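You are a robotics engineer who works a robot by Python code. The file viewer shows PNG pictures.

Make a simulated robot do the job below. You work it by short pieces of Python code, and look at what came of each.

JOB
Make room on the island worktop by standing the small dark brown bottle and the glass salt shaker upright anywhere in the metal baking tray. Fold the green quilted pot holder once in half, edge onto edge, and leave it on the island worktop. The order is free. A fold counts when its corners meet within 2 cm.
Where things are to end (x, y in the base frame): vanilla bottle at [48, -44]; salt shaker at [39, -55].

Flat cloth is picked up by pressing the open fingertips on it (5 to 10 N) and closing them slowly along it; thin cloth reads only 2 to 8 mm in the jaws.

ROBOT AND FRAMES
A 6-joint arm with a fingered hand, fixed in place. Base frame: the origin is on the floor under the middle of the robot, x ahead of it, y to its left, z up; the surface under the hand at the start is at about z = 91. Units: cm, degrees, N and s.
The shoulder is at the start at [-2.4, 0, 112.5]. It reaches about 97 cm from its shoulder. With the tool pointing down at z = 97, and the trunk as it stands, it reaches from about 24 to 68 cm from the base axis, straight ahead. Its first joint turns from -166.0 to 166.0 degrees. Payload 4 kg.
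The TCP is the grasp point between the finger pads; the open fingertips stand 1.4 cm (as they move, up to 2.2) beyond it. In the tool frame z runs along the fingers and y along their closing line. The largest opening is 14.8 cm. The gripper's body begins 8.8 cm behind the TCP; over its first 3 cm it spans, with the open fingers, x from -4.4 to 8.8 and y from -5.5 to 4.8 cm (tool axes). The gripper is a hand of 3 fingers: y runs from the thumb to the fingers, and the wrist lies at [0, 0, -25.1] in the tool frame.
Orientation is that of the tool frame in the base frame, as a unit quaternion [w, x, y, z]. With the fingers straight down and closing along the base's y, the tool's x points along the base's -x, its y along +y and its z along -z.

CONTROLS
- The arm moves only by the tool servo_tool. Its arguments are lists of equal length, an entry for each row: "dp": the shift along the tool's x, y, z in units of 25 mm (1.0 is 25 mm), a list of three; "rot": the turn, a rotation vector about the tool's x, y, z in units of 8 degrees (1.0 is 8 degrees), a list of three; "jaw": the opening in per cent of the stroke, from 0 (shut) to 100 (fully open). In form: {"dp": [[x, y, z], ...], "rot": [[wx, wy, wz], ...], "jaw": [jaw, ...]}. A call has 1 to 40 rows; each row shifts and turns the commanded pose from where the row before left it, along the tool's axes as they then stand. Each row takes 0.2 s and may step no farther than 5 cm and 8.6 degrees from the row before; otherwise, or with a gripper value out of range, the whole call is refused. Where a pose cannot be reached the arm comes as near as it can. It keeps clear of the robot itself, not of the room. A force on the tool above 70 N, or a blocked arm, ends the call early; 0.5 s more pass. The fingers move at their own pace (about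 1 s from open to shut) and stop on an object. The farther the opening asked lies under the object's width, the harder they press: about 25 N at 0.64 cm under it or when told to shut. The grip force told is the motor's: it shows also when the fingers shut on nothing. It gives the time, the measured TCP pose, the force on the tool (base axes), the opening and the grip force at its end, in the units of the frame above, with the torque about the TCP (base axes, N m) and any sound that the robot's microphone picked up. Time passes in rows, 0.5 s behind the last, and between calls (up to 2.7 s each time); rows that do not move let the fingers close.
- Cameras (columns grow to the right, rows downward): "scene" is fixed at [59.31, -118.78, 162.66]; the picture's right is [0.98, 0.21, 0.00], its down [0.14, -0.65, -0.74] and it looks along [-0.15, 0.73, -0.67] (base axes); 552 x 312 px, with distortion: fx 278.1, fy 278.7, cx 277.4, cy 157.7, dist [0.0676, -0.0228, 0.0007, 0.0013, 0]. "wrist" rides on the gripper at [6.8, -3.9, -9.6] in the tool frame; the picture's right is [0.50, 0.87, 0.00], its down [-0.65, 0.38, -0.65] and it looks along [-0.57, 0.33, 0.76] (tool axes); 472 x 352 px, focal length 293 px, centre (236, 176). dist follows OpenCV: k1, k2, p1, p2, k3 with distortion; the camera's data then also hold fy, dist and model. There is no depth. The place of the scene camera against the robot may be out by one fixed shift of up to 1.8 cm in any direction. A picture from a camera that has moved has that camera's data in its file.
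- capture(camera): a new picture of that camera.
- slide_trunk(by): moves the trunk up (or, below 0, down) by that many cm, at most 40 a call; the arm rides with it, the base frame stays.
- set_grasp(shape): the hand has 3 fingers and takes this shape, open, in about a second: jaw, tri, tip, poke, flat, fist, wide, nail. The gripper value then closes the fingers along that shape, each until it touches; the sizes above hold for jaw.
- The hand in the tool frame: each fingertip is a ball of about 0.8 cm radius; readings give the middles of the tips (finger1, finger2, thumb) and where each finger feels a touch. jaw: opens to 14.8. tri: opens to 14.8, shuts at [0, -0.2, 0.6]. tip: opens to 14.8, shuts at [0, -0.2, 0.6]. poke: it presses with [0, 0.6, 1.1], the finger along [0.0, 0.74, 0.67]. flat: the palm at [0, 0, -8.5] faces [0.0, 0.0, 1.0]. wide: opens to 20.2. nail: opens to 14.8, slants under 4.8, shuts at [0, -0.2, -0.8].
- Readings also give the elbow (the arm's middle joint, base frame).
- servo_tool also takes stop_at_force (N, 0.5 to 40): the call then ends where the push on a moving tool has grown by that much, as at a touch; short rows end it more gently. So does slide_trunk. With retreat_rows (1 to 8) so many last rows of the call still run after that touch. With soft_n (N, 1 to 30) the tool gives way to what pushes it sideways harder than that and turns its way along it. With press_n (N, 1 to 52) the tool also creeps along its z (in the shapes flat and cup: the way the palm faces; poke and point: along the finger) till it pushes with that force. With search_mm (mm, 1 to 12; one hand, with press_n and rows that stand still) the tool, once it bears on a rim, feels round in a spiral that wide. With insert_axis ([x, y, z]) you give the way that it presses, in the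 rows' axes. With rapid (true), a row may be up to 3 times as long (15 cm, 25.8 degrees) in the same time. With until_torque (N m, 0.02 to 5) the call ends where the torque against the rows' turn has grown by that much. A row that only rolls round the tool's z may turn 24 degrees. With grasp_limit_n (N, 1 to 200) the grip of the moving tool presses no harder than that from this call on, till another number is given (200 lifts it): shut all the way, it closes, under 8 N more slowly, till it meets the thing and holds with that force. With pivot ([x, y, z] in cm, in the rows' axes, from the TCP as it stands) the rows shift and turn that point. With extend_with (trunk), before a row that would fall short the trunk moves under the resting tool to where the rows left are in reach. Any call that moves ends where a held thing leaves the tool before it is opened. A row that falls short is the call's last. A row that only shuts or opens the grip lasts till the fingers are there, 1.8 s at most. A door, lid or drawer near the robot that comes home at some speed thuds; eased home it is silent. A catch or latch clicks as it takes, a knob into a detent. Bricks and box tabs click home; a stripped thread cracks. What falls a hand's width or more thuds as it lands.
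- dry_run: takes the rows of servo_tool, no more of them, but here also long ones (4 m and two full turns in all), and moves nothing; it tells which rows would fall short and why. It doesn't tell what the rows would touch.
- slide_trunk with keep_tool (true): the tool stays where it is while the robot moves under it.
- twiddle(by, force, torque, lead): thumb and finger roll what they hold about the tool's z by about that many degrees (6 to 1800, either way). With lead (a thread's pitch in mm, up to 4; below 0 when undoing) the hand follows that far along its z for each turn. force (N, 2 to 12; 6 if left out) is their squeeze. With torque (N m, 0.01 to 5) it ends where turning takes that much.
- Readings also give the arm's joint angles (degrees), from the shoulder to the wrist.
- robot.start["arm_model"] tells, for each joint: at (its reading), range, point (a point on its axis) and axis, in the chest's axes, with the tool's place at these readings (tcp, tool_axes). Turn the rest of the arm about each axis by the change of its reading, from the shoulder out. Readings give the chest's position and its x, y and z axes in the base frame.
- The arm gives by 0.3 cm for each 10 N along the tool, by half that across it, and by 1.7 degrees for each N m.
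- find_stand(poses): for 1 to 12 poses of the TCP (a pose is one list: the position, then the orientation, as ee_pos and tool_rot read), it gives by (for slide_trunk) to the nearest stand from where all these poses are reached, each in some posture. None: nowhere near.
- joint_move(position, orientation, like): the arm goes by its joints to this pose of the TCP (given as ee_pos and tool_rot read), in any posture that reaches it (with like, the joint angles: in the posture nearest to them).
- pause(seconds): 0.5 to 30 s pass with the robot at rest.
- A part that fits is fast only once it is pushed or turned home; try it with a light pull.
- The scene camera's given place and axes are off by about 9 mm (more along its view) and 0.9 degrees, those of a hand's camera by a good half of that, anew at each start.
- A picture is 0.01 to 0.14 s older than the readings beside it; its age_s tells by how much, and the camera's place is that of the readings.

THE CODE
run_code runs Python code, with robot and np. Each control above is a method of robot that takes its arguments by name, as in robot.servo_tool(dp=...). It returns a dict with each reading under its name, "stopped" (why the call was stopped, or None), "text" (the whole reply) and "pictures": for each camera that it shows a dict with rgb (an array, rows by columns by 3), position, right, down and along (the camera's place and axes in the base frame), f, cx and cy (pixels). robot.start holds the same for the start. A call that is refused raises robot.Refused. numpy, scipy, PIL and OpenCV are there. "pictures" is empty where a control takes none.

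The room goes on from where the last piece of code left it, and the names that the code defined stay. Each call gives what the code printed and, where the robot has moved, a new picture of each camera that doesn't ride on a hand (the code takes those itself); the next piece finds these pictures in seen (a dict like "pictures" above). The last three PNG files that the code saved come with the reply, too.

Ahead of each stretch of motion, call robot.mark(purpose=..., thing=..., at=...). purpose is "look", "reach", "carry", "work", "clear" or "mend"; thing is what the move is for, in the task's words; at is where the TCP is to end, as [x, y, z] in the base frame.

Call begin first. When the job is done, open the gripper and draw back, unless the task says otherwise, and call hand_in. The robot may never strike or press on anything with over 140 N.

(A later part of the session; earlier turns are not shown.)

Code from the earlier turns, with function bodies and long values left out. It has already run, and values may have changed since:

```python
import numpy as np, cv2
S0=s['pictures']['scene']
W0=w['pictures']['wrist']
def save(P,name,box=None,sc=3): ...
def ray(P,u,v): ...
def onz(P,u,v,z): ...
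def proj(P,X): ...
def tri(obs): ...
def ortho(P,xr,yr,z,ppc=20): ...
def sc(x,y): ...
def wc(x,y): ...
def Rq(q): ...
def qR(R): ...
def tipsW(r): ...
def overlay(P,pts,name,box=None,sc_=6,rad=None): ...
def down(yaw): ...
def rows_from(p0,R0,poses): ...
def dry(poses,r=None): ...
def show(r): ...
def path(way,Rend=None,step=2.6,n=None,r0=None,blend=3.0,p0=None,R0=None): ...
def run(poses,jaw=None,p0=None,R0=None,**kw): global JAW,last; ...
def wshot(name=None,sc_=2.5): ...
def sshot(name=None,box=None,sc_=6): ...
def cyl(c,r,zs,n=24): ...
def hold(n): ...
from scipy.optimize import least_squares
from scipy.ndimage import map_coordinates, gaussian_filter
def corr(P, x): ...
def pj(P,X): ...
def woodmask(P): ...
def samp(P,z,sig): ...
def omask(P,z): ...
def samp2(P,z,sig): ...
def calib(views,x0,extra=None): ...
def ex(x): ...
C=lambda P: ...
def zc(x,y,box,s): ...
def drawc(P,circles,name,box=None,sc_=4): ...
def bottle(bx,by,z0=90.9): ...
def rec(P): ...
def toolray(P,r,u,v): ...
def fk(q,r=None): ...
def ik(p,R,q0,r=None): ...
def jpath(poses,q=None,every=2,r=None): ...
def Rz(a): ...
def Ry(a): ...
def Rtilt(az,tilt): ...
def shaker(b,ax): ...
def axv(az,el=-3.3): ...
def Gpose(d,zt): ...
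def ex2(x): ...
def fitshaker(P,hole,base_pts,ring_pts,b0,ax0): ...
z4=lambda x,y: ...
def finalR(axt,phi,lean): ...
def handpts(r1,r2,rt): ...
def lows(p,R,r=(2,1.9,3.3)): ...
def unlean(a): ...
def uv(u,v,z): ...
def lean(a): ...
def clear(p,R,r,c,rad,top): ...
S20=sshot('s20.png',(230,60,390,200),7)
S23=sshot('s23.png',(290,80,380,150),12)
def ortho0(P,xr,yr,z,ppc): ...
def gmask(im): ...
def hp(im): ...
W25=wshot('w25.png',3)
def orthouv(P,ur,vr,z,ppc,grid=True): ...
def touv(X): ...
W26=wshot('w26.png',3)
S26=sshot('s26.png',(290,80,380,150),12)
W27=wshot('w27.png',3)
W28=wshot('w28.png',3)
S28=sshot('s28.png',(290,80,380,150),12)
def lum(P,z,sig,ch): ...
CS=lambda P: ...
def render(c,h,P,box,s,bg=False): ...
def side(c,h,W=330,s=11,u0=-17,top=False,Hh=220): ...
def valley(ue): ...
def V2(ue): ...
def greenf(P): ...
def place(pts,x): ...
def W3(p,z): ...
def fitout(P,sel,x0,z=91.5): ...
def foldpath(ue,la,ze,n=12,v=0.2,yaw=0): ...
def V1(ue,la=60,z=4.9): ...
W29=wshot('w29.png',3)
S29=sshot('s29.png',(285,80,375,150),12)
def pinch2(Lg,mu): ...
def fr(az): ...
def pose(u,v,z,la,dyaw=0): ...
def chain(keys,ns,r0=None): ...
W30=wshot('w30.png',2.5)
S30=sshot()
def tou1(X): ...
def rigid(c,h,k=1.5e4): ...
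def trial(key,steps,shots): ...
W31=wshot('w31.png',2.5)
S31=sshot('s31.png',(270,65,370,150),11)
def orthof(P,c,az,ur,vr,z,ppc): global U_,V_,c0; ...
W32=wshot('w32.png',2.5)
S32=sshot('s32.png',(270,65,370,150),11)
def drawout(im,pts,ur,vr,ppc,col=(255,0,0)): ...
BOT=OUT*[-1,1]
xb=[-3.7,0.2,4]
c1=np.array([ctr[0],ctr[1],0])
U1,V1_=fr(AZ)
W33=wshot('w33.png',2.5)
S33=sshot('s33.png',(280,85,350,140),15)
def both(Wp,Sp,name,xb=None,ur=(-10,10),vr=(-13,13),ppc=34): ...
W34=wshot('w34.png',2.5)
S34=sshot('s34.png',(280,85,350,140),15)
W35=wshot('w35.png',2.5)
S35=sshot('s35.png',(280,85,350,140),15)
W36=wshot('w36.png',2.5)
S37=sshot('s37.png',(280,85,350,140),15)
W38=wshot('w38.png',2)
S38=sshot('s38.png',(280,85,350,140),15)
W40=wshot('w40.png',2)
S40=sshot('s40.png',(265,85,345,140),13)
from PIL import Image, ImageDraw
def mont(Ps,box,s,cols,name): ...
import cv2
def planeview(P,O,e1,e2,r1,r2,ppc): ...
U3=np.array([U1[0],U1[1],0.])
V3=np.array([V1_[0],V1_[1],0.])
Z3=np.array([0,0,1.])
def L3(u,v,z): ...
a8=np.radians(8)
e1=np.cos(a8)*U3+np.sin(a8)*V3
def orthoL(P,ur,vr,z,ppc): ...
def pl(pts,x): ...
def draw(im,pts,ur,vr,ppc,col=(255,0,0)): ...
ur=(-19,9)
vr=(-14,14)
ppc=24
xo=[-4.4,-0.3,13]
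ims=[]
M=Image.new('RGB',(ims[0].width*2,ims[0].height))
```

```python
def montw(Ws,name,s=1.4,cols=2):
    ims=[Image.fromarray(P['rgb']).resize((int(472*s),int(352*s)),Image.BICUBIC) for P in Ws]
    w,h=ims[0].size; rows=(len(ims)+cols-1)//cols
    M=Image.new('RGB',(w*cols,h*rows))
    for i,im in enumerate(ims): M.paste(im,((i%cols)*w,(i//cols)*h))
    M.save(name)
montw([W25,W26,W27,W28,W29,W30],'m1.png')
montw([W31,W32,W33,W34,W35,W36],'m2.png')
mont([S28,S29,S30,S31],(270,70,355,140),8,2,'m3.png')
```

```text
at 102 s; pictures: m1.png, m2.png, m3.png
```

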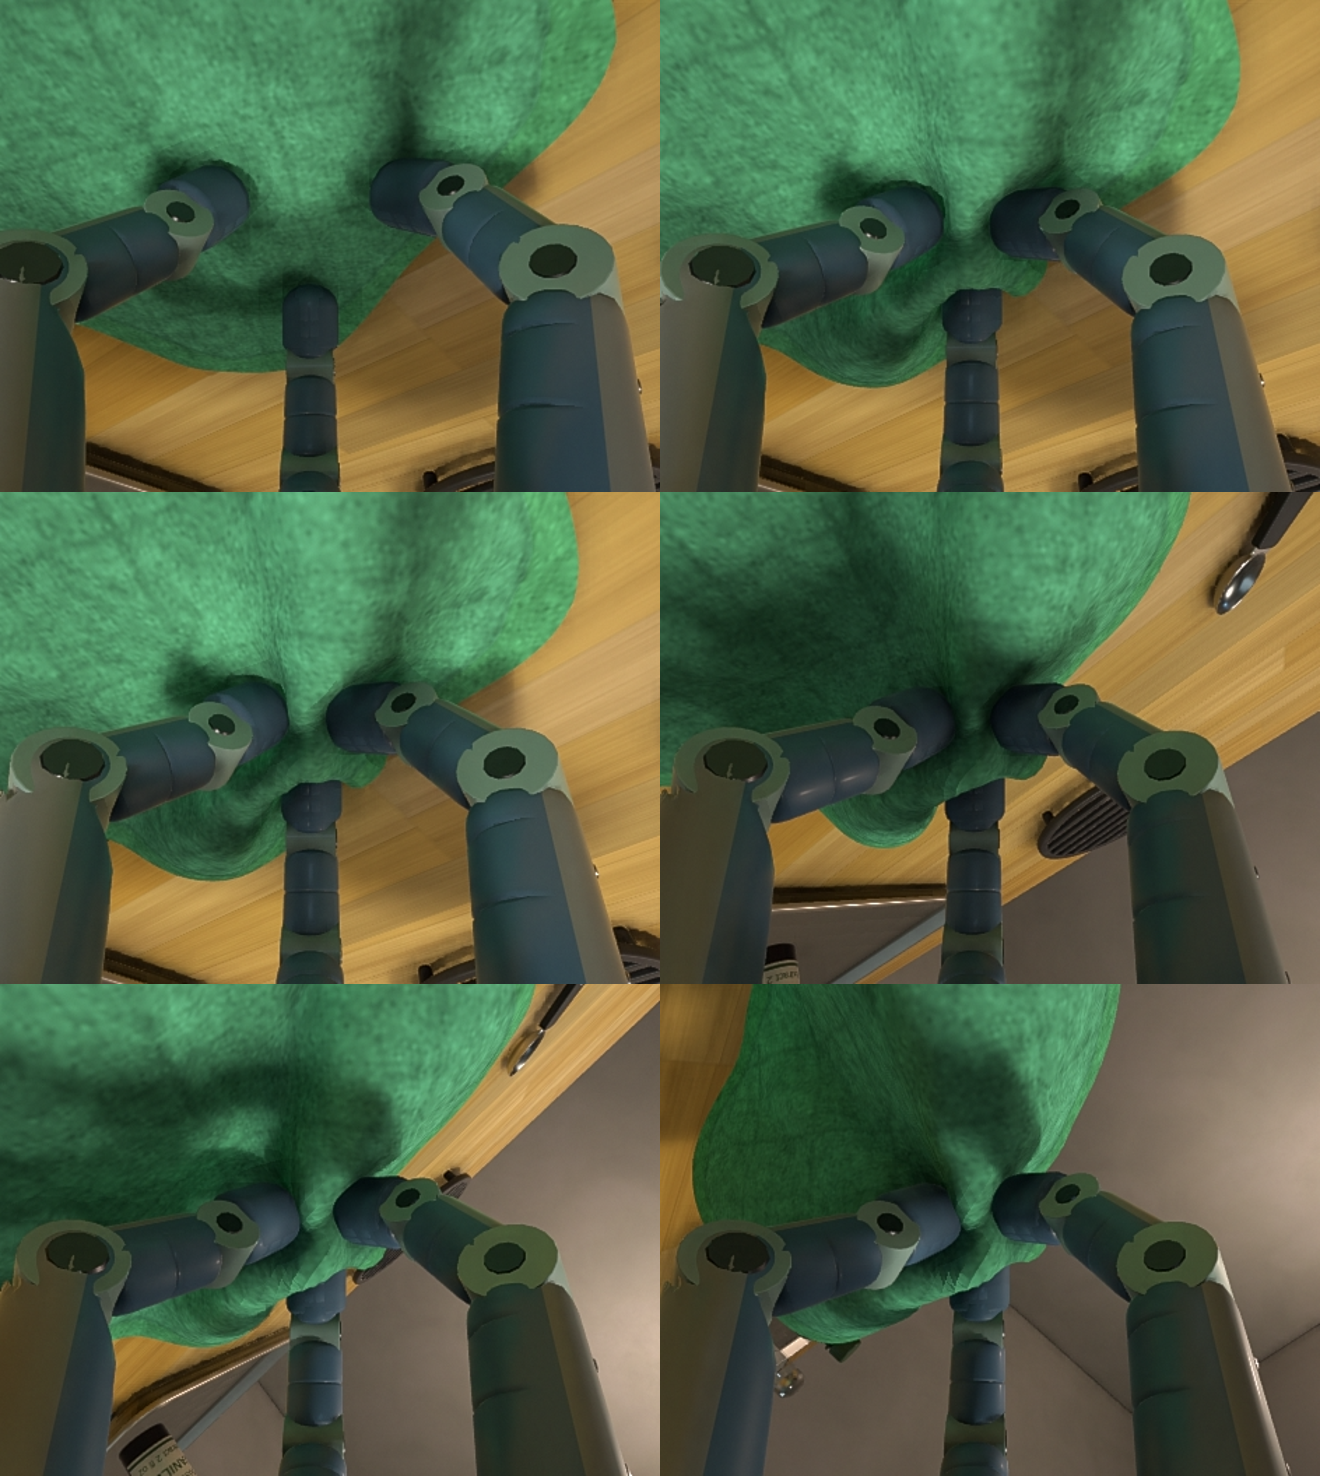

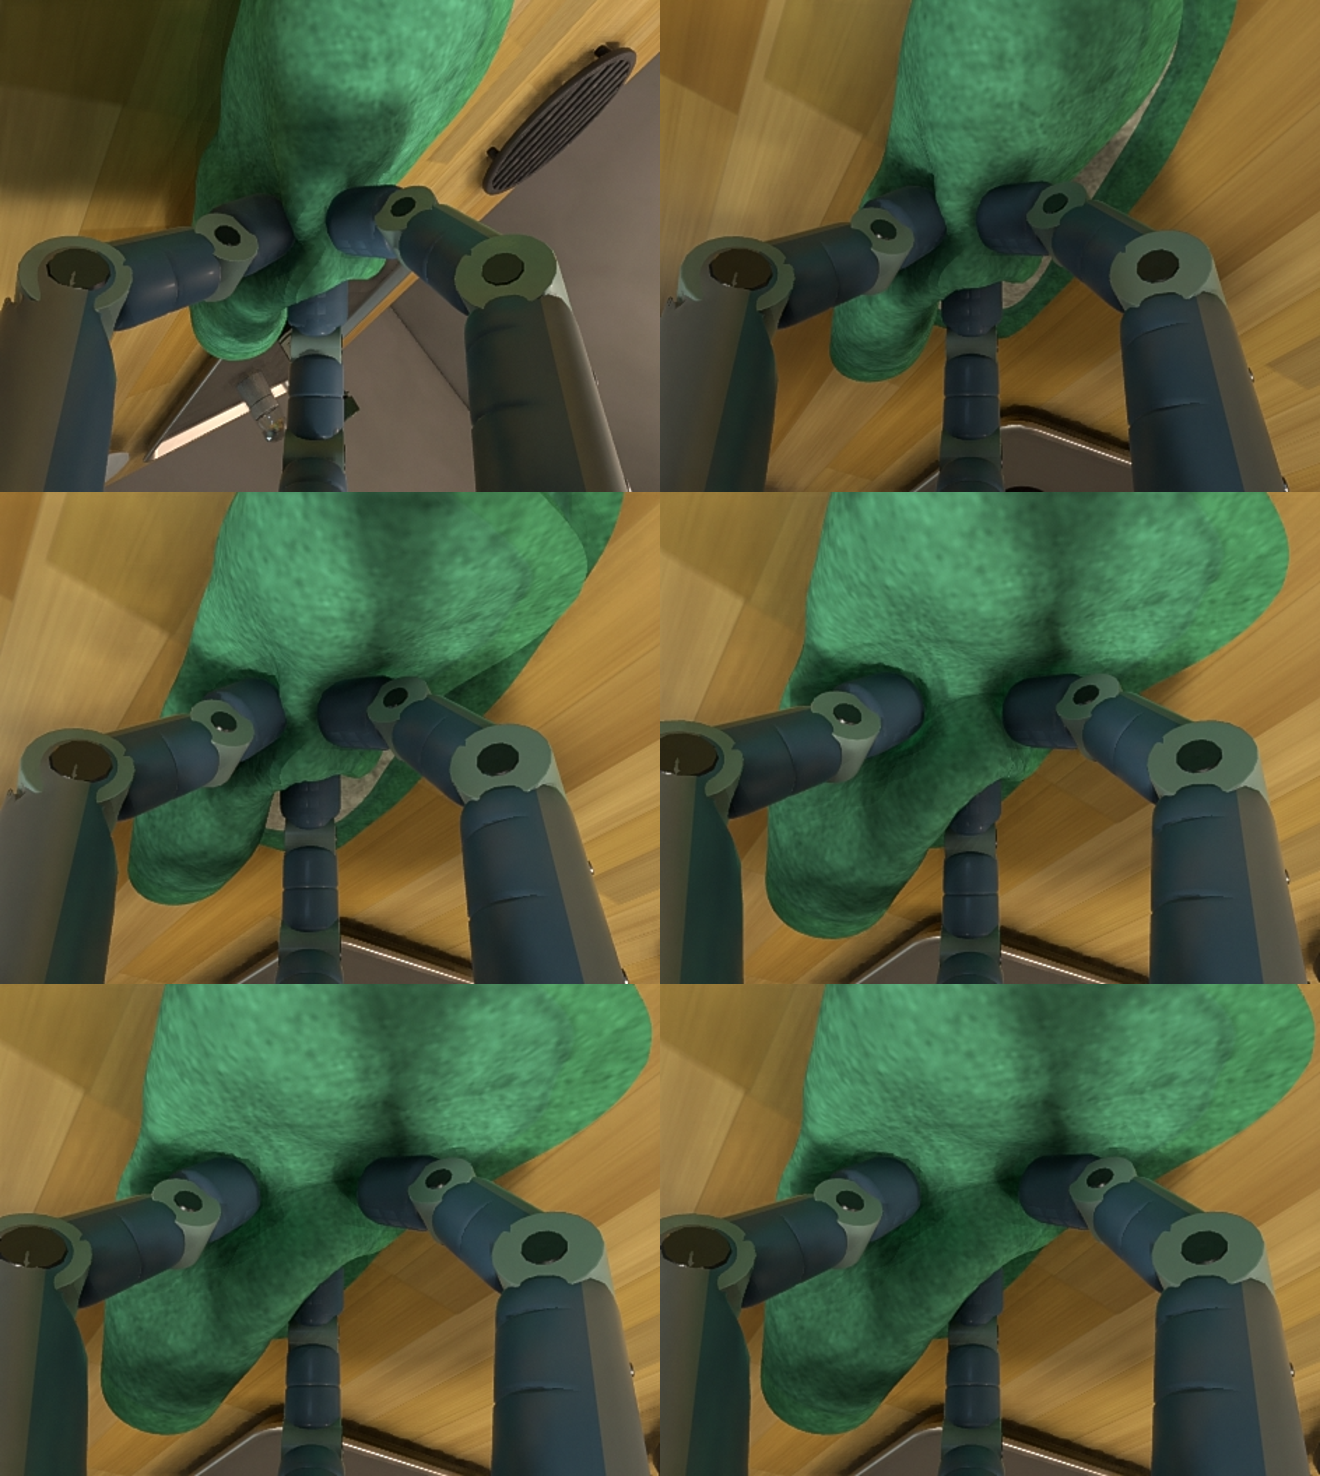

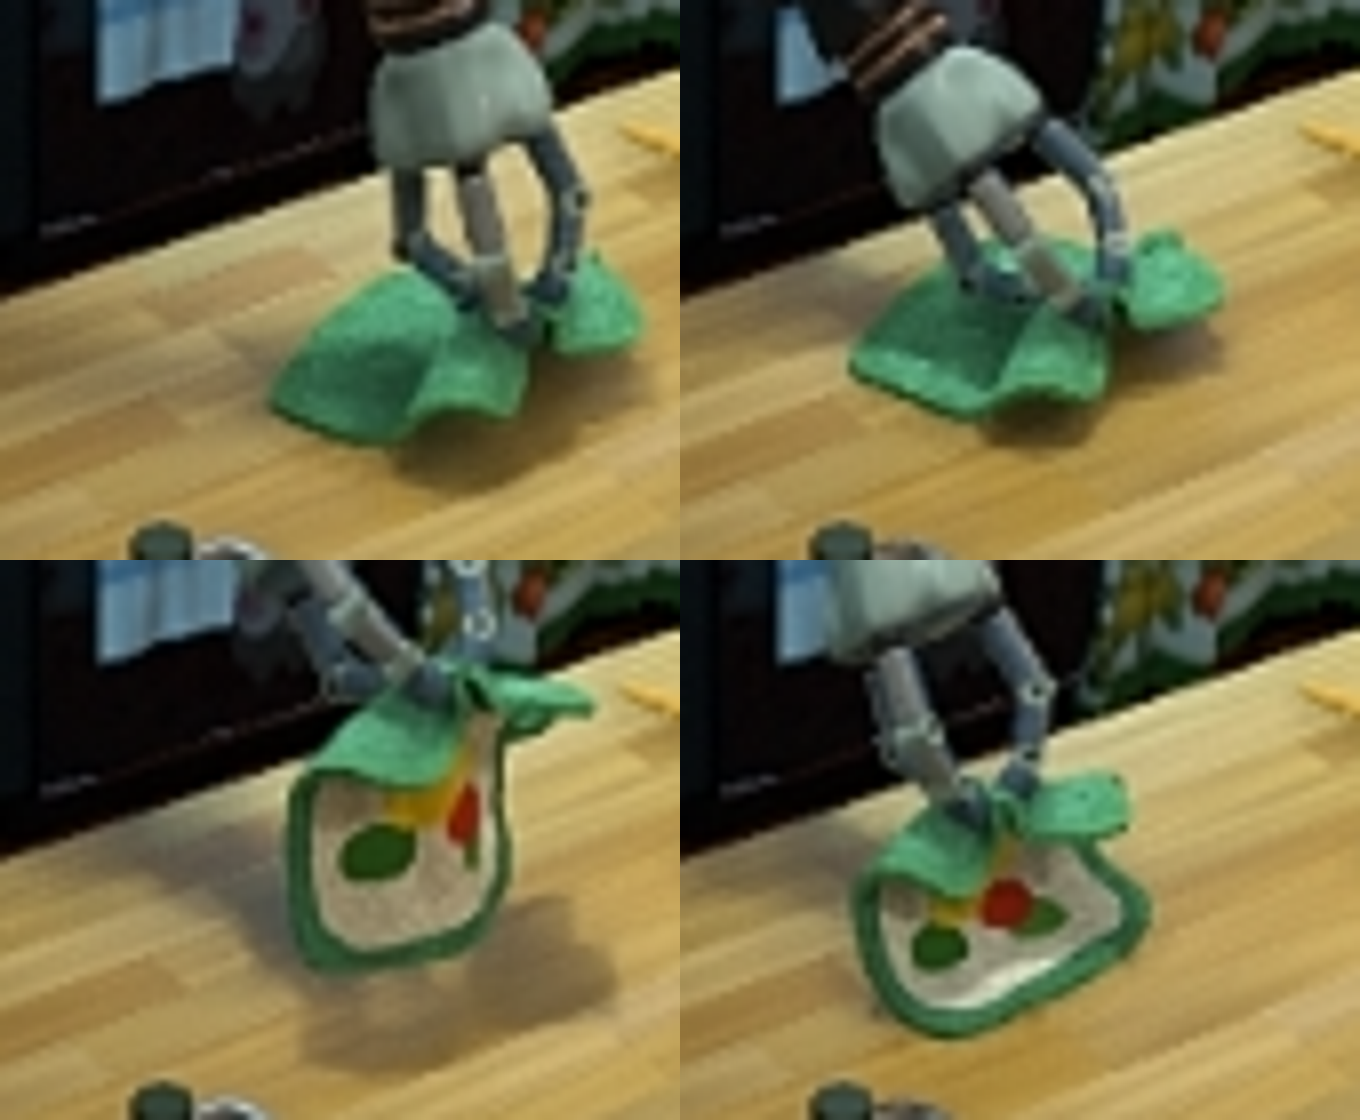

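```python
import shutil, os, multiprocessing
print(shutil.which('gcc'),shutil.which('cc'),shutil.which('g++'),shutil.which('clang'),os.cpu_count())
try:
    import numba; print('numba',numba.__version__)
except Exception as e: print(e)
from scipy.optimize import minimize
def fold1d(Lg,top,L=19.2,n=64,t=0.65,quad=False,x0=None):
    # energy of the fold with the top edge held at horizontal offset 'top' beyond the bottom edge (free in height)
    ds=L/n
    def geom(th):
        x=np.r_[0,np.cumsum(np.cos(th))*ds]; z=np.r_[0,np.cumsum(np.sin(th))*ds]; return x,z
    def E(p):
        th=p[:-1]; x,z=geom(th); z=z+p[-1]
        d=np.diff(th); w=np.ones(n+1);w[0]=w[-1]=.5
        if quad: e=Lg**3/ds*np.sum(1-np.cos(d)); gd=Lg**3/ds*np.sin(d)
        else: e=0.5*Lg**3/ds*np.sum(d*d); gd=Lg**3/ds*d
        e+=ds*np.sum(w*z); gz=ds*w.copy(); gx=np.zeros(n+1)
        fl=np.where(np.arange(n+1)>n*0.62,t,0); pen=np.minimum(z-fl,0); e+=0.5*300*np.sum(pen**2); gz+=300*pen
        c=(-x[-1]-top); e+=0.5*300*c*c; gx[-1]-=300*c
        cx=np.cumsum(gx[::-1])[::-1][1:]; cz=np.cumsum(gz[::-1])[::-1][1:]
        g=ds*(-np.sin(th)*cx+np.cos(th)*cz); g[1:]+=gd; g[:-1]-=gd
        return e,np.r_[g,gz.sum()]
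    s=(np.arange(n)+.5)*ds
    p=np.r_[np.clip((s-6.5)/5,0,1)*3.5,0] if x0 is None else x0
    r=minimize(E,p,jac=True,method='L-BFGS-B',options=dict(maxiter=6000,maxfun=20000,ftol=1e-14,gtol=1e-7,maxcor=40))
    x,z=geom(r.x[:-1]); z=z+r.x[-1]
    H=300*(top+x[-1]); N=-300*np.minimum(z-t,0)[int(n*0.62)+1:].sum()
    return dict(x=x,z=z,H=H,N=N,h=z.max(),e=r.fun,p=r.x)
for Lg in (2.0,2.3,2.6,2.9,3.2,3.5):
    out=[]
    for top in (-2,-1,0,1,2):
        f_=fold1d(Lg,top); out.append('%+d: h%.1f tip%.1f H%+.2f N%.2f w%.1f'%(top,f_['h'],f_['z'][-1],f_['H'],f_['N'],f_['x'].max()))
    print(Lg,' | '.join(out))
```

```text
None None None None 2
No module named 'numba'
2.0 -2: h1.9 tip0.6 H+0.33 N3.41 w10.0 | -1: h1.9 tip0.6 H+0.33 N3.91 w9.5 | +0: h1.9 tip0.6 H+0.31 N4.41 w9.0 | +1: h1.9 tip0.6 H+0.33 N4.91 w8.5 | +2: h1.9 tip0.6 H+0.33 N5.41 w8.0
2.3 -2: h2.2 tip0.6 H+0.33 N2.61 w9.9 | -1: h2.2 tip0.6 H+0.33 N3.11 w9.4 | +0: h2.2 tip0.6 H+0.31 N3.61 w8.9 | +1: h2.2 tip0.6 H+0.33 N4.11 w8.4 | +2: h2.2 tip0.6 H+0.33 N4.61 w7.9
2.6 -2: h2.5 tip0.6 H+0.43 N1.94 w9.8 | -1: h2.4 tip0.6 H+0.33 N2.32 w9.3 | +0: h2.4 tip0.6 H+0.32 N2.81 w8.8 | +1: h2.4 tip0.6 H+0.33 N3.31 w8.3 | +2: h2.4 tip0.6 H+0.32 N3.81 w7.8
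2.9 -2: h2.8 tip0.6 H+0.56 N1.44 w9.6 | -1: h2.8 tip0.6 H+0.55 N1.81 w9.2 | +0: h2.7 tip0.6 H+0.45 N2.17 w8.7 | +1: h2.7 tip0.6 H+0.35 N2.53 w8.2 | +2: h2.7 tip0.6 H+0.32 N3.01 w7.7
3.2 -2: h3.1 tip0.6 H+0.55 N0.86 w9.5 | -1: h3.1 tip0.6 H+0.60 N1.28 w9.0 | +0: h3.1 tip0.6 H+0.59 N1.67 w8.5 | +1: h3.1 tip0.6 H+0.56 N2.04 w8.1 | +2: h3.0 tip0.6 H+0.48 N2.39 w7.6
3.5 -2: h3.3 tip0.6 H+0.41 N0.19 w9.3 | -1: h3.4 tip0.6 H+0.52 N0.67 w8.9 | +0: h3.4 tip0.6 H+0.61 N1.11 w8.4 | +1: h3.4 tip0.6 H+0.63 N1.52 w7.9 | +2: h3.4 tip0.6 H+0.64 N1.90 w7.4
at 102 s; pictures: none, as the robot has not moved
```

```python
Wc=C(W38); Sc=CS(S38)
wp=np.array([(776,5),(760,60),(720,120),(680,175),(650,205),(620,235),(536,350),(520,372),(492,393),(405,445),(360,480),(310,513),(270,532),(235,536),(195,527),(165,505),(152,475)])/2
box=(285,95,340,135); s=22
im=Image.fromarray(S38['rgb']).crop(box).resize(((box[2]-box[0])*s,(box[3]-box[1])*s),Image.BICUBIC)
im=Image.fromarray(np.clip((np.asarray(im)/255.)**0.7*255,0,255).astype(np.uint8))
d=ImageDraw.Draw(im)
cols={1.3:(255,0,0),2.3:(255,255,0),3.3:(0,255,255),4.3:(255,0,255)}
for h,col in cols.items():
    X=np.array([onz(Wc,u,v,91+h) for u,v in wp]); q=np.array(pj(Sc,X))
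    if q.shape[0]==2: q=q.T
    pts=[((a+0.5-box[0])*s,(b+0.5-box[1])*s) for a,b in q]
    d.line(pts,fill=col)
    for x,y in pts: d.ellipse([x-2,y-2,x+2,y+2],fill=col)
    print(h,[tuple(np.round(tou1(x)[0][:2],1)) for x in X])
for t in [(3.69,2.41,95.45),(4.3,-1.85,95.47),(0.36,-0.12,95.41)]:
    q=np.array(pj(Sc,L3(*t)[None])).ravel(); x,y=(q[0]+.5-box[0])*s,(q[1]+.5-box[1])*s; d.ellipse([x-4,y-4,x+4,y+4],fill=(255,255,255))
B3=np.array([L3(u,v,91.65) for u,v in pl(BOT,xb) if u>-2]); q=np.array(pj(Sc,B3)); q=q.T if q.shape[0]==2 else q
for a,b in q[::10]:
    x,y=(a+.5-box[0])*s,(b+.5-box[1])*s; d.ellipse([x-1,y-1,x+1,y+1],fill=(255,255,255))
im.save('m1.png')
```

```text
1.3 [(np.float64(4.4), np.float64(9.1)), (np.float64(5.0), np.float64(8.3)), (np.float64(5.3), np.float64(7.0)), (np.float64(5.6), np.float64(5.6)), (np.float64(5.6), np.float64(4.7)), (np.float64(5.6), np.float64(3.7)), (np.float64(6.3), np.float64(-0.5)), (np.float64(6.5), np.float64(-1.5)), (np.float64(6.4), np.float64(-2.7)), (np.float64(5.5), np.float64(-6.4)), (np.float64(5.2), np.float64(-9.0)), (np.float64(4.6), np.float64(-11.9)), (np.float64(3.9), np.float64(-14.0)), (np.float64(2.9), np.float64(-15.0)), (np.float64(1.4), np.float64(-15.3)), (np.float64(-0.1), np.float64(-14.6)), (np.float64(-1.0), np.float64(-13.0))]
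2.3 [(np.float64(3.9), np.float64(9.0)), (np.float64(4.4), np.float64(8.2)), (np.float64(4.7), np.float64(7.0)), (np.float64(5.0), np.float64(5.8)), (np.float64(5.0), np.float64(4.9)), (np.float64(5.0), np.float64(3.9)), (np.float64(5.7), np.float64(0.1)), (np.float64(5.9), np.float64(-0.8)), (np.float64(5.7), np.float64(-1.9)), (np.float64(4.9), np.float64(-5.3)), (np.float64(4.6), np.float64(-7.7)), (np.float64(4.1), np.float64(-10.4)), (np.float64(3.5), np.float64(-12.4)), (np.float64(2.5), np.float64(-13.4)), (np.float64(1.1), np.float64(-13.6)), (np.float64(-0.2), np.float64(-12.9)), (np.float64(-1.1), np.float64(-11.5))]
3.3 [(np.float64(3.4), np.float64(8.8)), (np.float64(3.9), np.float64(8.1)), (np.float64(4.2), np.float64(7.1)), (np.float64(4.4), np.float64(5.9)), (np.float64(4.4), np.float64(5.1)), (np.float64(4.4), np.float64(4.2)), (np.float64(5.1), np.float64(0.7)), (np.float64(5.2), np.float64(-0.1)), (np.float64(5.1), np.float64(-1.1)), (np.float64(4.3), np.float64(-4.3)), (np.float64(4.1), np.float64(-6.5)), (np.float64(3.6), np.float64(-9.0)), (np.float64(3.0), np.float64(-10.7)), (np.float64(2.2), np.float64(-11.7)), (np.float64(0.9), np.float64(-11.9)), (np.float64(-0.3), np.float64(-11.2)), (np.float64(-1.1), np.float64(-9.9))]
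4.3 [(np.float64(2.9), np.float64(8.7)), (np.float64(3.4), np.float64(8.1)), (np.float64(3.7), np.float64(7.1)), (np.float64(3.9), np.float64(6.0)), (np.float64(3.9), np.float64(5.3)), (np.float64(3.9), np.float64(4.5)), (np.float64(4.5), np.float64(1.3)), (np.float64(4.6), np.float64(0.5)), (np.float64(4.5), np.float64(-0.4)), (np.float64(3.8), np.float64(-3.3)), (np.float64(3.6), np.float64(-5.3)), (np.float64(3.1), np.float64(-7.5)), (np.float64(2.6), np.float64(-9.1)), (np.float64(1.8), np.float64(-10.0)), (np.float64(0.6), np.float64(-10.2)), (np.float64(-0.5), np.float64(-9.6)), (np.float64(-1.2), np.float64(-8.4))]
at 102 s; pictures: m1.png
```

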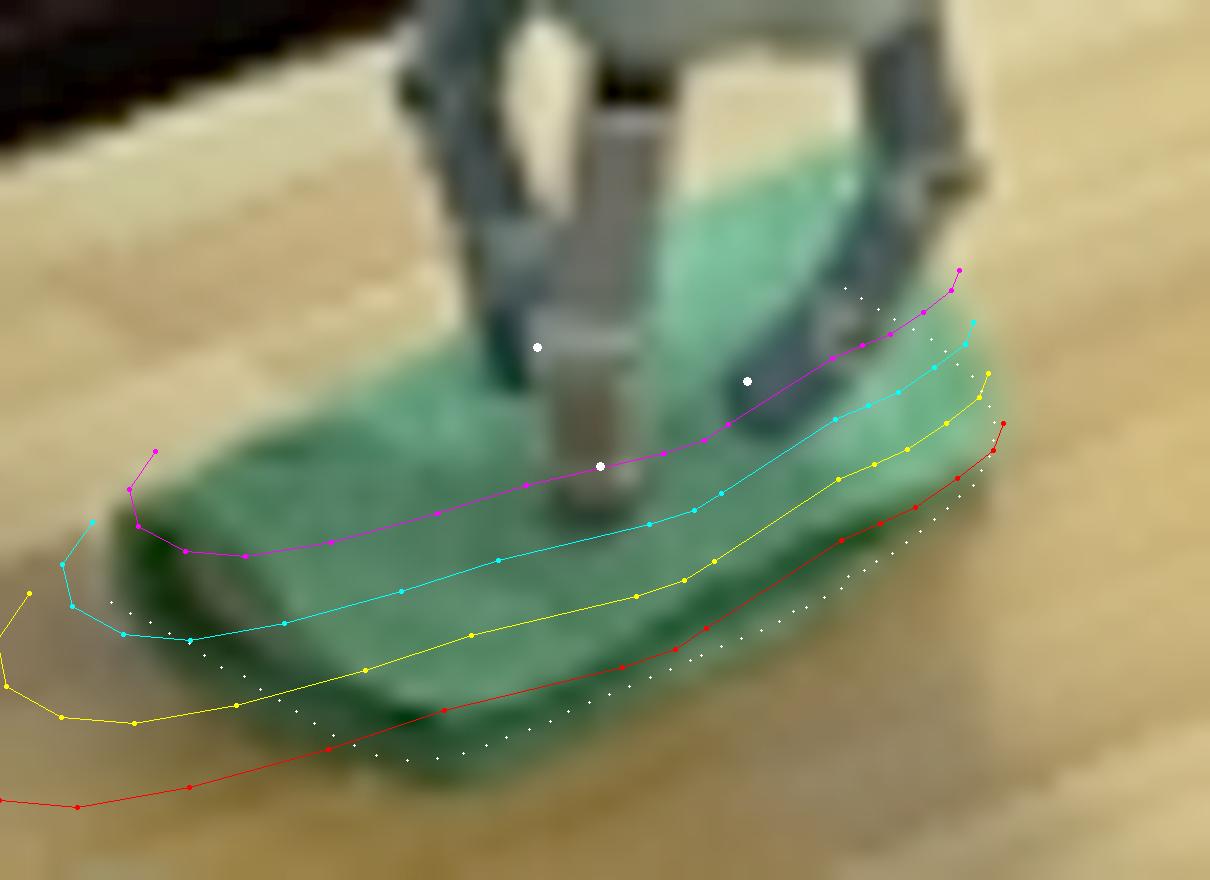

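```python
O=np.array(BOT)
m=np.zeros((300,300),np.uint8); cv2.fillPoly(m,[np.round((O+15)*10).astype(np.int32)],1)
vv,uu=np.nonzero(m); uu=uu/10-15; vv=vv/10-15
print('area',len(uu)/100,'centroid',uu.mean(),vv.mean())
for nm,a,b in (('u',uu,vv),('v',vv,uu)):
    for c in (-1,-0.5,0,0.5,1):
        print(nm,c,'crease len %.1f'%(np.sum(np.abs(a-c)<1.55)/31/10),'moment+ %.0f'%(np.sum(np.maximum(a-c,0))/100),'moment- %.0f'%(np.sum(np.maximum(c-a,0))/100))
for ang in (45,135,225,315):
    e=np.array([np.cos(np.radians(ang)),np.sin(np.radians(ang))]); print(ang,O[np.argmax(O@e)])
im=Image.new('RGB',(780,780),(255,255,255)); d=ImageDraw.Draw(im)
for k in range(-13,14): d.line([(390+30*k,0),(390+30*k,780)],fill=(220,220,220)); d.line([(0,390+30*k),(780,390+30*k)],fill=(220,220,220)); d.text((390+30*k,2),str(k),fill=0); d.text((2,390-30*k),str(k),fill=0)
d.line([(390+30*u,390-30*v) for u,v in O],fill=(0,120,0),width=2); im.save('m1.png')
for L in (18.3,19.2):
  for Lg in (3.2,3.5,3.8,4.1,4.4):
    out=[]
    for top in (0,1,1.6):
        f_=fold1d(Lg,top,L=L); out.append('%+.1f: h%.1f tip%.1f H%+.2f N%.2f w%.1f'%(top,f_['h'],f_['z'][-1],f_['H'],f_['N'],f_['x'].max()))
    print(L,Lg,' | '.join(out))
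```

```text
area 364.82 centroid 0.12482320048242958 0.5455512307439282
u -1 crease len 21.9 moment+ 1050 moment- 640
u -0.5 crease len 22.0 moment+ 950 moment- 722
u 0 crease len 21.6 moment+ 856 moment- 810
u 0.5 crease len 21.1 moment+ 767 moment- 904
u 1 crease len 20.6 moment+ 684 moment- 1003
v -1 crease len 19.4 moment+ 1177 moment- 613
v -0.5 crease len 19.3 moment+ 1074 moment- 693
v 0 crease len 19.3 moment+ 976 moment- 777
v 0.5 crease len 19.3 moment+ 882 moment- 865
v 1 crease len 19.2 moment+ 793 moment- 959
45 [7.8  9.15]
135 [-8.9  8.4]
225 [-8.4  -7.85]
315 [ 8.8 -8.2]
18.3 3.2 +0.0: h3.1 tip0.6 H+0.59 N1.32 w8.1 | +1.0: h3.1 tip0.6 H+0.61 N1.71 w7.6 | +1.6: h3.1 tip0.6 H+0.58 N1.93 w7.3
18.3 3.5 +0.0: h3.4 tip0.6 H+0.53 N0.71 w7.9 | +1.0: h3.4 tip0.6 H+0.61 N1.15 w7.4 | +1.6: h3.4 tip0.6 H+0.63 N1.40 w7.2
18.3 3.8 +0.0: h3.6 tip0.6 H+0.36 N0.01 w7.8 | +1.0: h3.6 tip0.6 H+0.50 N0.51 w7.3 | +1.6: h3.7 tip0.6 H+0.56 N0.79 w7.0
18.3 4.1 +0.0: h4.6 tip4.0 H+2.01 N-0.00 w7.9 | +1.0: h4.2 tip2.6 H+1.36 N-0.00 w7.4 | +1.6: h3.9 tip0.6 H+0.39 N0.09 w6.9
18.3 4.4 +0.0: h5.4 tip5.4 H+2.71 N-0.00 w7.8 | +1.0: h5.0 tip4.6 H+2.32 N-0.00 w7.3 | +1.6: h4.8 tip4.0 H+2.03 N-0.00 w7.1
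19.2 3.2 +0.0: h3.1 tip0.6 H+0.59 N1.67 w8.5 | +1.0: h3.1 tip0.6 H+0.56 N2.04 w8.1 | +1.6: h3.0 tip0.6 H+0.52 N2.25 w7.8
19.2 3.5 +0.0: h3.4 tip0.6 H+0.61 N1.11 w8.4 | +1.0: h3.4 tip0.6 H+0.63 N1.52 w7.9 | +1.6: h3.4 tip0.6 H+0.63 N1.75 w7.6
19.2 3.8 +0.0: h3.6 tip0.6 H+0.50 N0.46 w8.2 | +1.0: h3.7 tip0.6 H+0.58 N0.92 w7.8 | +1.6: h3.7 tip0.6 H+0.62 N1.18 w7.5
19.2 4.1 +0.0: h4.3 tip2.8 H+1.44 N-0.00 w8.4 | +1.0: h3.9 tip0.6 H+0.44 N0.24 w7.6 | +1.6: h3.9 tip0.6 H+0.51 N0.54 w7.3
19.2 4.4 +0.0: h5.1 tip4.7 H+2.37 N-0.00 w8.3 | +1.0: h4.7 tip3.6 H+1.85 N-0.00 w7.8 | +1.6: h4.5 tip2.6 H+1.36 N-0.00 w7.5
at 102 s; pictures: m1.png
```

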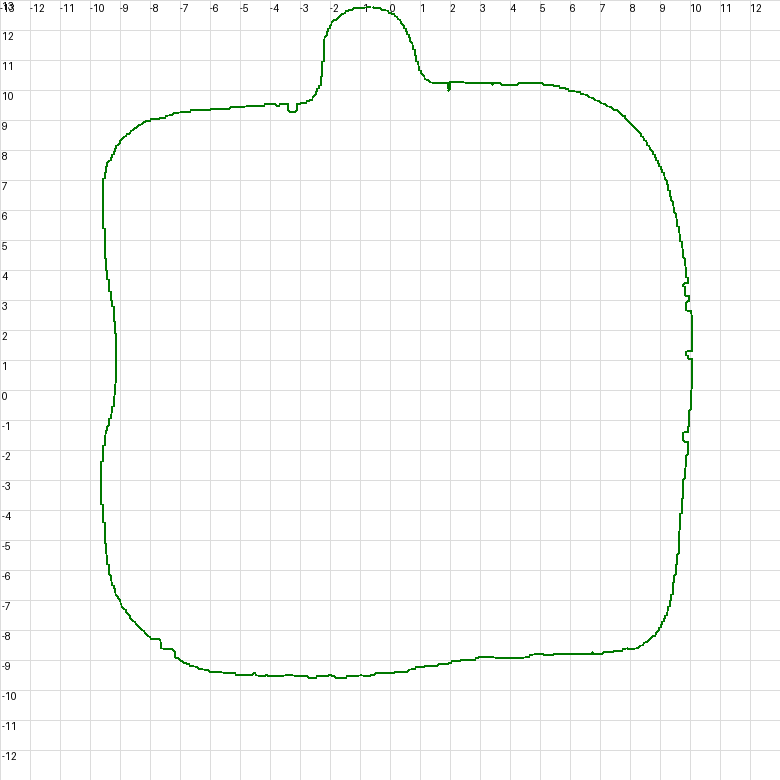

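```python
def green(P):
    a=P['rgb'].astype(float); return (a[...,1]>a[...,0]*1.18)&(a[...,1]>a[...,2]*1.08)
def wood(P):
    a=P['rgb'].astype(float); return (a[...,0]>a[...,1]*1.02)&(a[...,0]>a[...,2]*1.25)
mm=np.zeros((300,300),np.uint8); cv2.fillPoly(mm,[np.round((O+15)*10).astype(np.int32)],1)
gv,gu=np.nonzero(mm[::2,::2]); MAT=np.c_[gu*0.2-15,gv*0.2-15]
cache={}
def prof(Lg,top):
    k=(round(Lg,2),round(top,2))
    if k not in cache: cache[k]=fold1d(Lg,top,L=19.4,n=48)
    return cache[k]
def foldsurf(f_,x,skew,pts=MAT,side=1):
    a=np.radians(skew); m_=np.c_[pts[:,0]*np.cos(a)+pts[:,1]*np.sin(a),-pts[:,0]*np.sin(a)+pts[:,1]*np.cos(a)]
    s=9.9-m_[:,0]; S=np.linspace(0,19.4,len(f_['x']))
    X=np.r_[f_['x'][0]-3,f_['x'],f_['x'][-1]+(f_['x'][-1]-f_['x'][-2])/(S[1])*3]; Z=np.r_[f_['z'][0],f_['z'],f_['z'][-1]+(f_['z'][-1]-f_['z'][-2])/(S[1])*3]; S=np.r_[-3,S,22.4]
    uu=9.9-np.interp(s,S,X); zz=np.interp(s,S,Z)
    du=-(np.interp(s+.1,S,X)-np.interp(s-.1,S,X))/.2; dz=(np.interp(s+.1,S,Z)-np.interp(s-.1,S,Z))/.2
    out=[]
    for sg in (-1,1):
        q=pl(np.c_[uu+sg*0.32*dz,m_[:,1]],x); z=zz-sg*0.32*du+0.33
        out.append(np.array([c1[0],c1[1],91])+q[:,:1]*U3+q[:,1:]*V3+z[:,None]*Z3)
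    return np.vstack(out)
def pj2(P,X):
    q=np.array(pj(P,X)); return q.T if q.shape[0]==2 else q
def sil(P,X,box,s,rad):
    q=pj2(P,X); q=np.round((q+0.5-np.array(box[:2]))*s).astype(int)
    M=np.zeros((int((box[3]-box[1])*s),int((box[2]-box[0])*s)),np.uint8)
    k=(q[:,0]>=0)&(q[:,1]>=0)&(q[:,0]<M.shape[1])&(q[:,1]<M.shape[0]); M[q[k,1],q[k,0]]=1
    return cv2.morphologyEx(M,cv2.MORPH_CLOSE,cv2.getStructuringElement(cv2.MORPH_ELLIPSE,(rad,rad)))
def bpts(P,box,s=1):
    a=cv2.resize(P['rgb'][box[1]:box[3],box[0]:box[2]],None,fx=s,fy=s,interpolation=cv2.INTER_CUBIC); Q={'rgb':a}
    g=green(Q).astype(np.uint8); w=wood(Q).astype(np.uint8); k=np.ones((2*s+1,2*s+1),np.uint8)
    ed=(cv2.dilate(g,np.ones((3,3),np.uint8))-g)>0; ed&=cv2.dilate(cv2.erode(w,np.ones((3,3),np.uint8)),np.ones((2*s+5,2*s+5),np.uint8))>0
    y,x=np.nonzero(ed); return np.c_[(x+.5)/s-.5+box[0],(y+.5)/s-.5+box[1]]
bw=bpts(W38,(0,0,472,280)); bs=bpts(S38,(285,95,340,135),4)
print(len(bw),len(bs))
from scipy.ndimage import distance_transform_edt as edt
def sd(P,X,box,s,rad,pts):
    M=sil(P,X,box,s,rad); D=(edt(1-M)-edt(M))/s
    return map_coordinates(D,[(pts[:,1]+.5-box[1])*s-.5,(pts[:,0]+.5-box[0])*s-.5],order=1,mode='nearest')
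def resid(p,f_):
    X=foldsurf(f_,p[:3],p[3])
    return np.r_[sd(Wc,X,(-40,-40,512,330),0.5,9,bw[::3])*0.05,sd(Sc,X,(275,85,350,145),4,7,bs[::2])*0.4]
res={}
for Lg in (2.8,3.3,3.8):
    for top in (-1,0,1):
        f_=prof(Lg,top)
        r_=minimize(lambda p:np.mean(np.minimum(resid(p,f_)**2,1.0)),[-4,-0.4,10,0],method='Nelder-Mead',options=dict(initial_simplex=np.array([-4,-0.4,10,0])+np.vstack([np.zeros(4),np.diag([.5,.5,3,3])]),maxfev=90))
        res[Lg,top]=r_; print(Lg,top,np.round(r_.x,2),round(r_.fun**.5,3))
```

```text
1072 654
2.8 -1 [-3.65 -0.01  7.09  2.29] 0.621
2.8 0 [-4.08 -0.32  6.84 -1.18] 0.611
2.8 1 [-4.66 -0.23  5.88  4.06] 0.616
3.3 -1 [-3.7  -0.17  5.31 -4.97] 0.575
3.3 0 [-4.13 -0.49  7.56 -2.7 ] 0.559
3.3 1 [-4.69 -0.64  7.91  0.41] 0.572
3.8 -1 [-3.76 -0.18  6.69 -0.38] 0.58
3.8 0 [-4.26 -0.44  6.76 -4.02] 0.556
3.8 1 [-4.8  -0.73  8.42  0.7 ] 0.573
at 102 s; pictures: none, as the robot has not moved
```

```python
def show2(key,name):
    f_=prof(*key); p=res[key].x; X=foldsurf(f_,p[:3],p[3]); Xo=foldsurf(f_,p[:3],p[3],O[::5])
    a=Image.fromarray(W38['rgb']).resize((708,528),Image.BICUBIC); d=ImageDraw.Draw(a)
    M=sil(Wc,X,(0,0,472,352),1.5,25); cs,_=cv2.findContours(M,cv2.RETR_EXTERNAL,cv2.CHAIN_APPROX_NONE)
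    for c_ in cs: d.line([tuple(x) for x in c_[:,0]],fill=(255,0,0))
    for x,y in bw[::3]: d.point(((x+.5)*1.5,(y+.5)*1.5),fill=(0,0,255))
    box=(285,95,340,135); s=13
    b=Image.fromarray(S38['rgb']).crop(box).resize((55*s,40*s),Image.BICUBIC); d=ImageDraw.Draw(b)
    M=sil(Sc,X,box,s,15); cs,_=cv2.findContours(M,cv2.RETR_EXTERNAL,cv2.CHAIN_APPROX_NONE)
    for c_ in cs: d.line([tuple(x) for x in c_[:,0]],fill=(255,0,0))
    for x,y in pj2(Sc,Xo): d.point(((x+.5-box[0])*s,(y+.5-box[1])*s),fill=(255,255,0))
    for x,y in bs[::2]: d.point(((x+.5-box[0])*s,(y+.5-box[1])*s),fill=(0,0,255))
    M=Image.new('RGB',(708+715,528)); M.paste(a,(0,0)); M.paste(b,(708,0)); M.save(name)
show2((3.8,0),'m1.png'); show2((2.8,0),'m2.png')
```

```text
at 102 s; pictures: m1.png, m2.png
```

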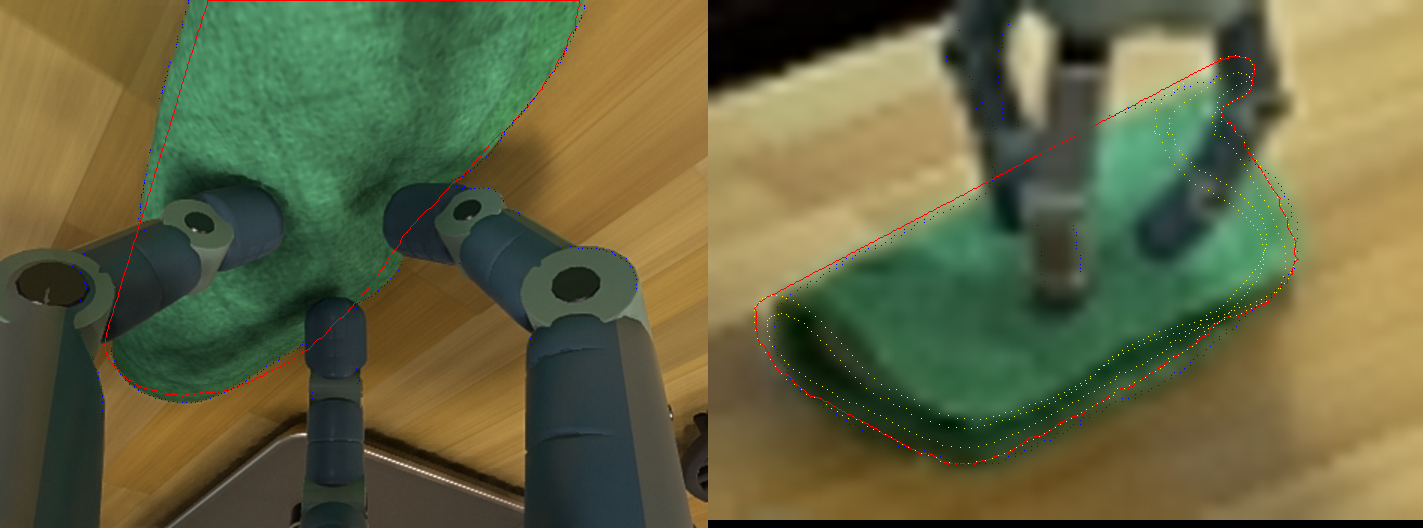

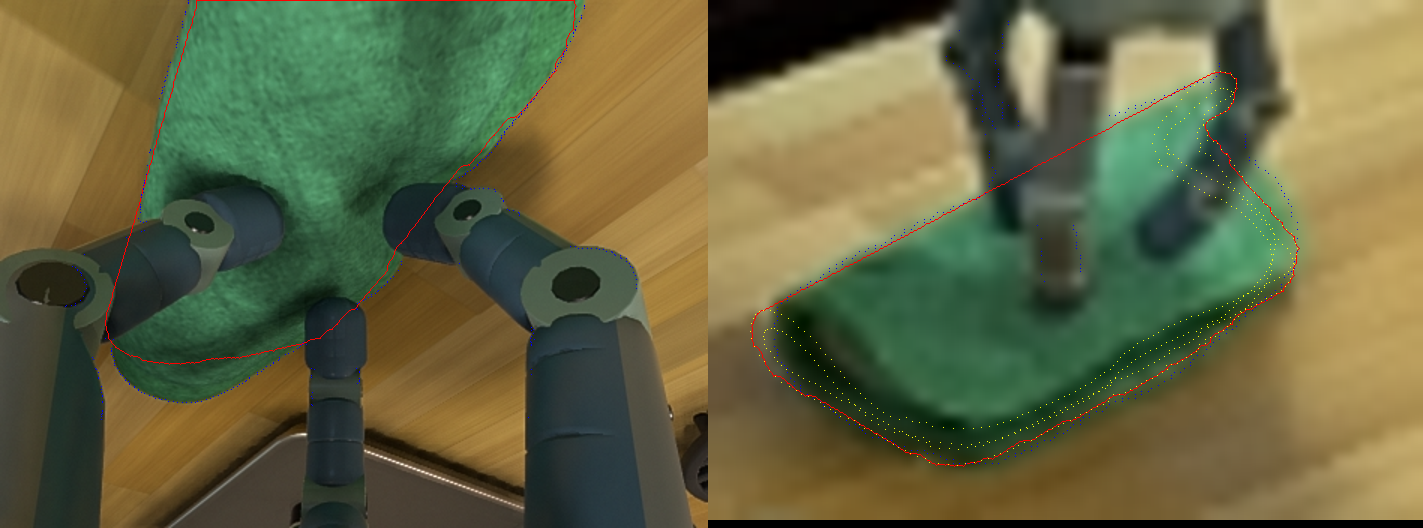

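```python
camT=np.array([6.8,-3.9,-9.6]); 
def tcp_of(W):
    Rc=np.c_[W['right'],W['down'],W['along']]
    R38=Rq([0.0,0.891,0.454,-0.001]).as_matrix() if hasattr(Rq([0.0,0.891,0.454,-0.001]),'as_matrix') else Rq([0.0,0.891,0.454,-0.001])
    Rct=R38.T@np.c_[W38['right'],W38['down'],W38['along']]; ct=R38.T@(np.array(W38['position'])-np.array([53.19,-15.86,96.0]))
    Rt=Rc@Rct.T; return np.array(W['position'])-Rt@ct,Rt
for n_ in range(23,40):
    W=globals()['W%d'%n_]; p,Rt=tcp_of(W); z=Rt[:,2]; y=Rt[:,1]; x=Rt[:,0]
    print(n_,np.round(p,2),np.round(tou1(p)[0],2),'lean %.1f'%np.degrees(np.arctan2(z@U3,-z[2])),'yaw %.1f'%(np.degrees(np.arctan2(x[1],x[0]))-90))
print(pose(0,0,100,0,0)[0], pose(0,0,100,0,6)[1].as_matrix().round(3), pose(0,0,100,45,6)[1].as_matrix().round(3))
```

```text
23 [ 66.61 -15.06  92.82] [12.04  9.9  92.82] lean 0.2 yaw -22.9
24 [ 66.61 -15.06  92.82] [12.04  9.9  92.82] lean 0.2 yaw -22.9
25 [ 62.98 -13.38  93.13] [ 8.25  8.66 93.13] lean -0.1 yaw -23.0
26 [ 63.97 -13.78  92.74] [ 9.24  9.04 92.74] lean -0.2 yaw -24.0
27 [ 63.95 -13.76  92.74] [ 9.21  9.04 92.74] lean -0.2 yaw -24.0
28 [ 61.15 -12.37  97.05] [ 6.21  8.14 97.05] lean 24.8 yaw -24.1
29 [ 54.91 -10.14  95.37] [ 0.13  5.52 95.37] lean 45.8 yaw -20.9
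30 [ 55.75 -13.09 107.31] [  2.76   3.93 107.31] lean 60.0 yaw -37.5
31 [ 49.33 -12.15  99.62] [-2.58  0.24 99.62] lean 39.6 yaw -41.1
32 [ 50.91 -14.23  95.94] [-0.01 -0.2  95.94] lean -3.3 yaw -41.8
33 [ 51.2  -14.5   93.99] [ 0.39 -0.19 93.99] lean -0.3 yaw -37.0
34 [ 53.13 -15.97  93.55] [ 2.8   0.04 93.55] lean -0.2 yaw -36.0
35 [ 53.14 -15.98  93.57] [ 2.82  0.04 93.57] lean -0.2 yaw -36.0
36 [ 53.13 -15.99  93.58] [ 2.81  0.03 93.58] lean -0.2 yaw -36.0
37 [ 53.13 -15.99  93.58] [ 2.81  0.03 93.58] lean -0.2 yaw -36.0
38 [ 53.19 -15.86  96.  ] [ 2.77  0.16 96.  ] lean -0.0 yaw -36.0
39 [ 53.21 -16.02 100.01] [  2.89   0.06 100.01] lean 0.0 yaw -35.9
[ 51.05 -14.09 100.  ] [[ 0.59  0.81  0.  ]
 [ 0.81 -0.59  0.  ]
 [ 0.    0.   -1.  ]] [[ 0.59  0.57  0.56]
 [ 0.81 -0.41 -0.43]
 [-0.01  0.71 -0.71]]
at 102 s; pictures: none, as the robot has not moved
```

```python
from scipy.spatial import cKDTree
W4c=C(W40); S4c=CS(S40)
bw=bpts(W40,(0,0,472,200)); Xw=np.array([tou1(onz(W4c,u,v,91.6))[0][:2] for u,v in bw])
Xw=Xw[(Xw[:,0]<7)&(Xw[:,1]>-11.5)]
tree=cKDTree(O)
def inv(pts,x): return pl(np.asarray(pts)-np.array(x[:2]),[0,0,-x[2]])
def rs(x,pts): return tree.query(inv(pts,x))[0]
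k=rs(xo,Xw)<0.9; Xw=Xw[k]
r_=least_squares(rs,xo,args=(Xw,),loss='soft_l1',f_scale=0.15); print(r_.x,np.median(rs(r_.x,Xw)),len(Xw))
bs=bpts(S40,(270,90,340,135),4); Xs=np.array([tou1(onz(S4c,u,v,91.35))[0][:2] for u,v in bs]); Xs=Xs[rs(xo,Xs)<1.3]
r2=least_squares(rs,xo,args=(Xs,),loss='soft_l1',f_scale=0.4); print(r2.x,np.median(rs(r2.x,Xs)),len(Xs))
xo=0.6*r_.x+0.4*r2.x; print(xo)
al=xo[2]+1.3
g=pl([[6.75,0.55]],xo)[0]; print('pinch TCP local',g,'dyaw',al, L3(g[0],g[1],93))
e=np.array([np.cos(np.radians(al)),np.sin(np.radians(al))]); n_=np.array([-e[1],e[0]]); r0=4.2
tp=np.array([g+r0*(.5*e+.866*n_),g+r0*(.5*e-.866*n_),g-r0*e]); print(tp, rs(xo,tp))
ur=(-10,9);vr=(-11,11);ppc=32
ims=[]
for P in (W4c,S4c):
    im=orthoL(P,ur,vr,91.6,ppc); draw(im,pl(O,xo),ur,vr,ppc); d=ImageDraw.Draw(im)
    for u,v in tp: x=(u-ur[0])*ppc;y=(vr[1]-v)*ppc; d.ellipse([x-.8*ppc,y-.8*ppc,x+.8*ppc,y+.8*ppc],outline=(0,0,255))
    ims.append(im)
M=Image.new('RGB',(ims[0].width*2,ims[0].height))
for i,im in enumerate(ims): M.paste(im,(i*im.width,0))
M.save('m1.png')
print(pose(1,2,100,30,14)[0], pose(1,2,100,30,14)[1].as_matrix().round(3))
ks=[pose(g[0],g[1],92.8,0,al),pose(g[0]+0.5,g[1]-0.3,97,20,10),pose(g[0]+1.5,g[1]-1,103,45,4),pose(4,0.5,107,60,0),pose(-1.3,0.3,99.6,40,0),pose(1.3,0.3,96.5,10,0),pose(5.5,0.3,96.5,10,0)]
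ch=chain(ks[1:],[4,5,4,6,6,4]) if False else None
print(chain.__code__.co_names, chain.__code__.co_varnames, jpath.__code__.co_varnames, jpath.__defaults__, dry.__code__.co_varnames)
```

```text
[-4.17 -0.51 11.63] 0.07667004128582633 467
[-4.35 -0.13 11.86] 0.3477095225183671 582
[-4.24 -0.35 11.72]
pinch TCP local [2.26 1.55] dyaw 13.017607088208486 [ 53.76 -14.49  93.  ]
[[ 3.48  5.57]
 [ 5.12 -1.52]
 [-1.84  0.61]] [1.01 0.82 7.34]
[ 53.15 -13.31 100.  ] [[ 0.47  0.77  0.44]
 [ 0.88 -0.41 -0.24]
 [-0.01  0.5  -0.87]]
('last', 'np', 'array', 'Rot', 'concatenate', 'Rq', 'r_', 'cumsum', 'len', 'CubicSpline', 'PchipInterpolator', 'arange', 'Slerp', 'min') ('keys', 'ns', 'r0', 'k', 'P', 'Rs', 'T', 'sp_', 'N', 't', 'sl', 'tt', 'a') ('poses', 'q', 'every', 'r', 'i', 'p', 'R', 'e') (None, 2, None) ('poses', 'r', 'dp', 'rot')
at 102 s; pictures: m1.png
```

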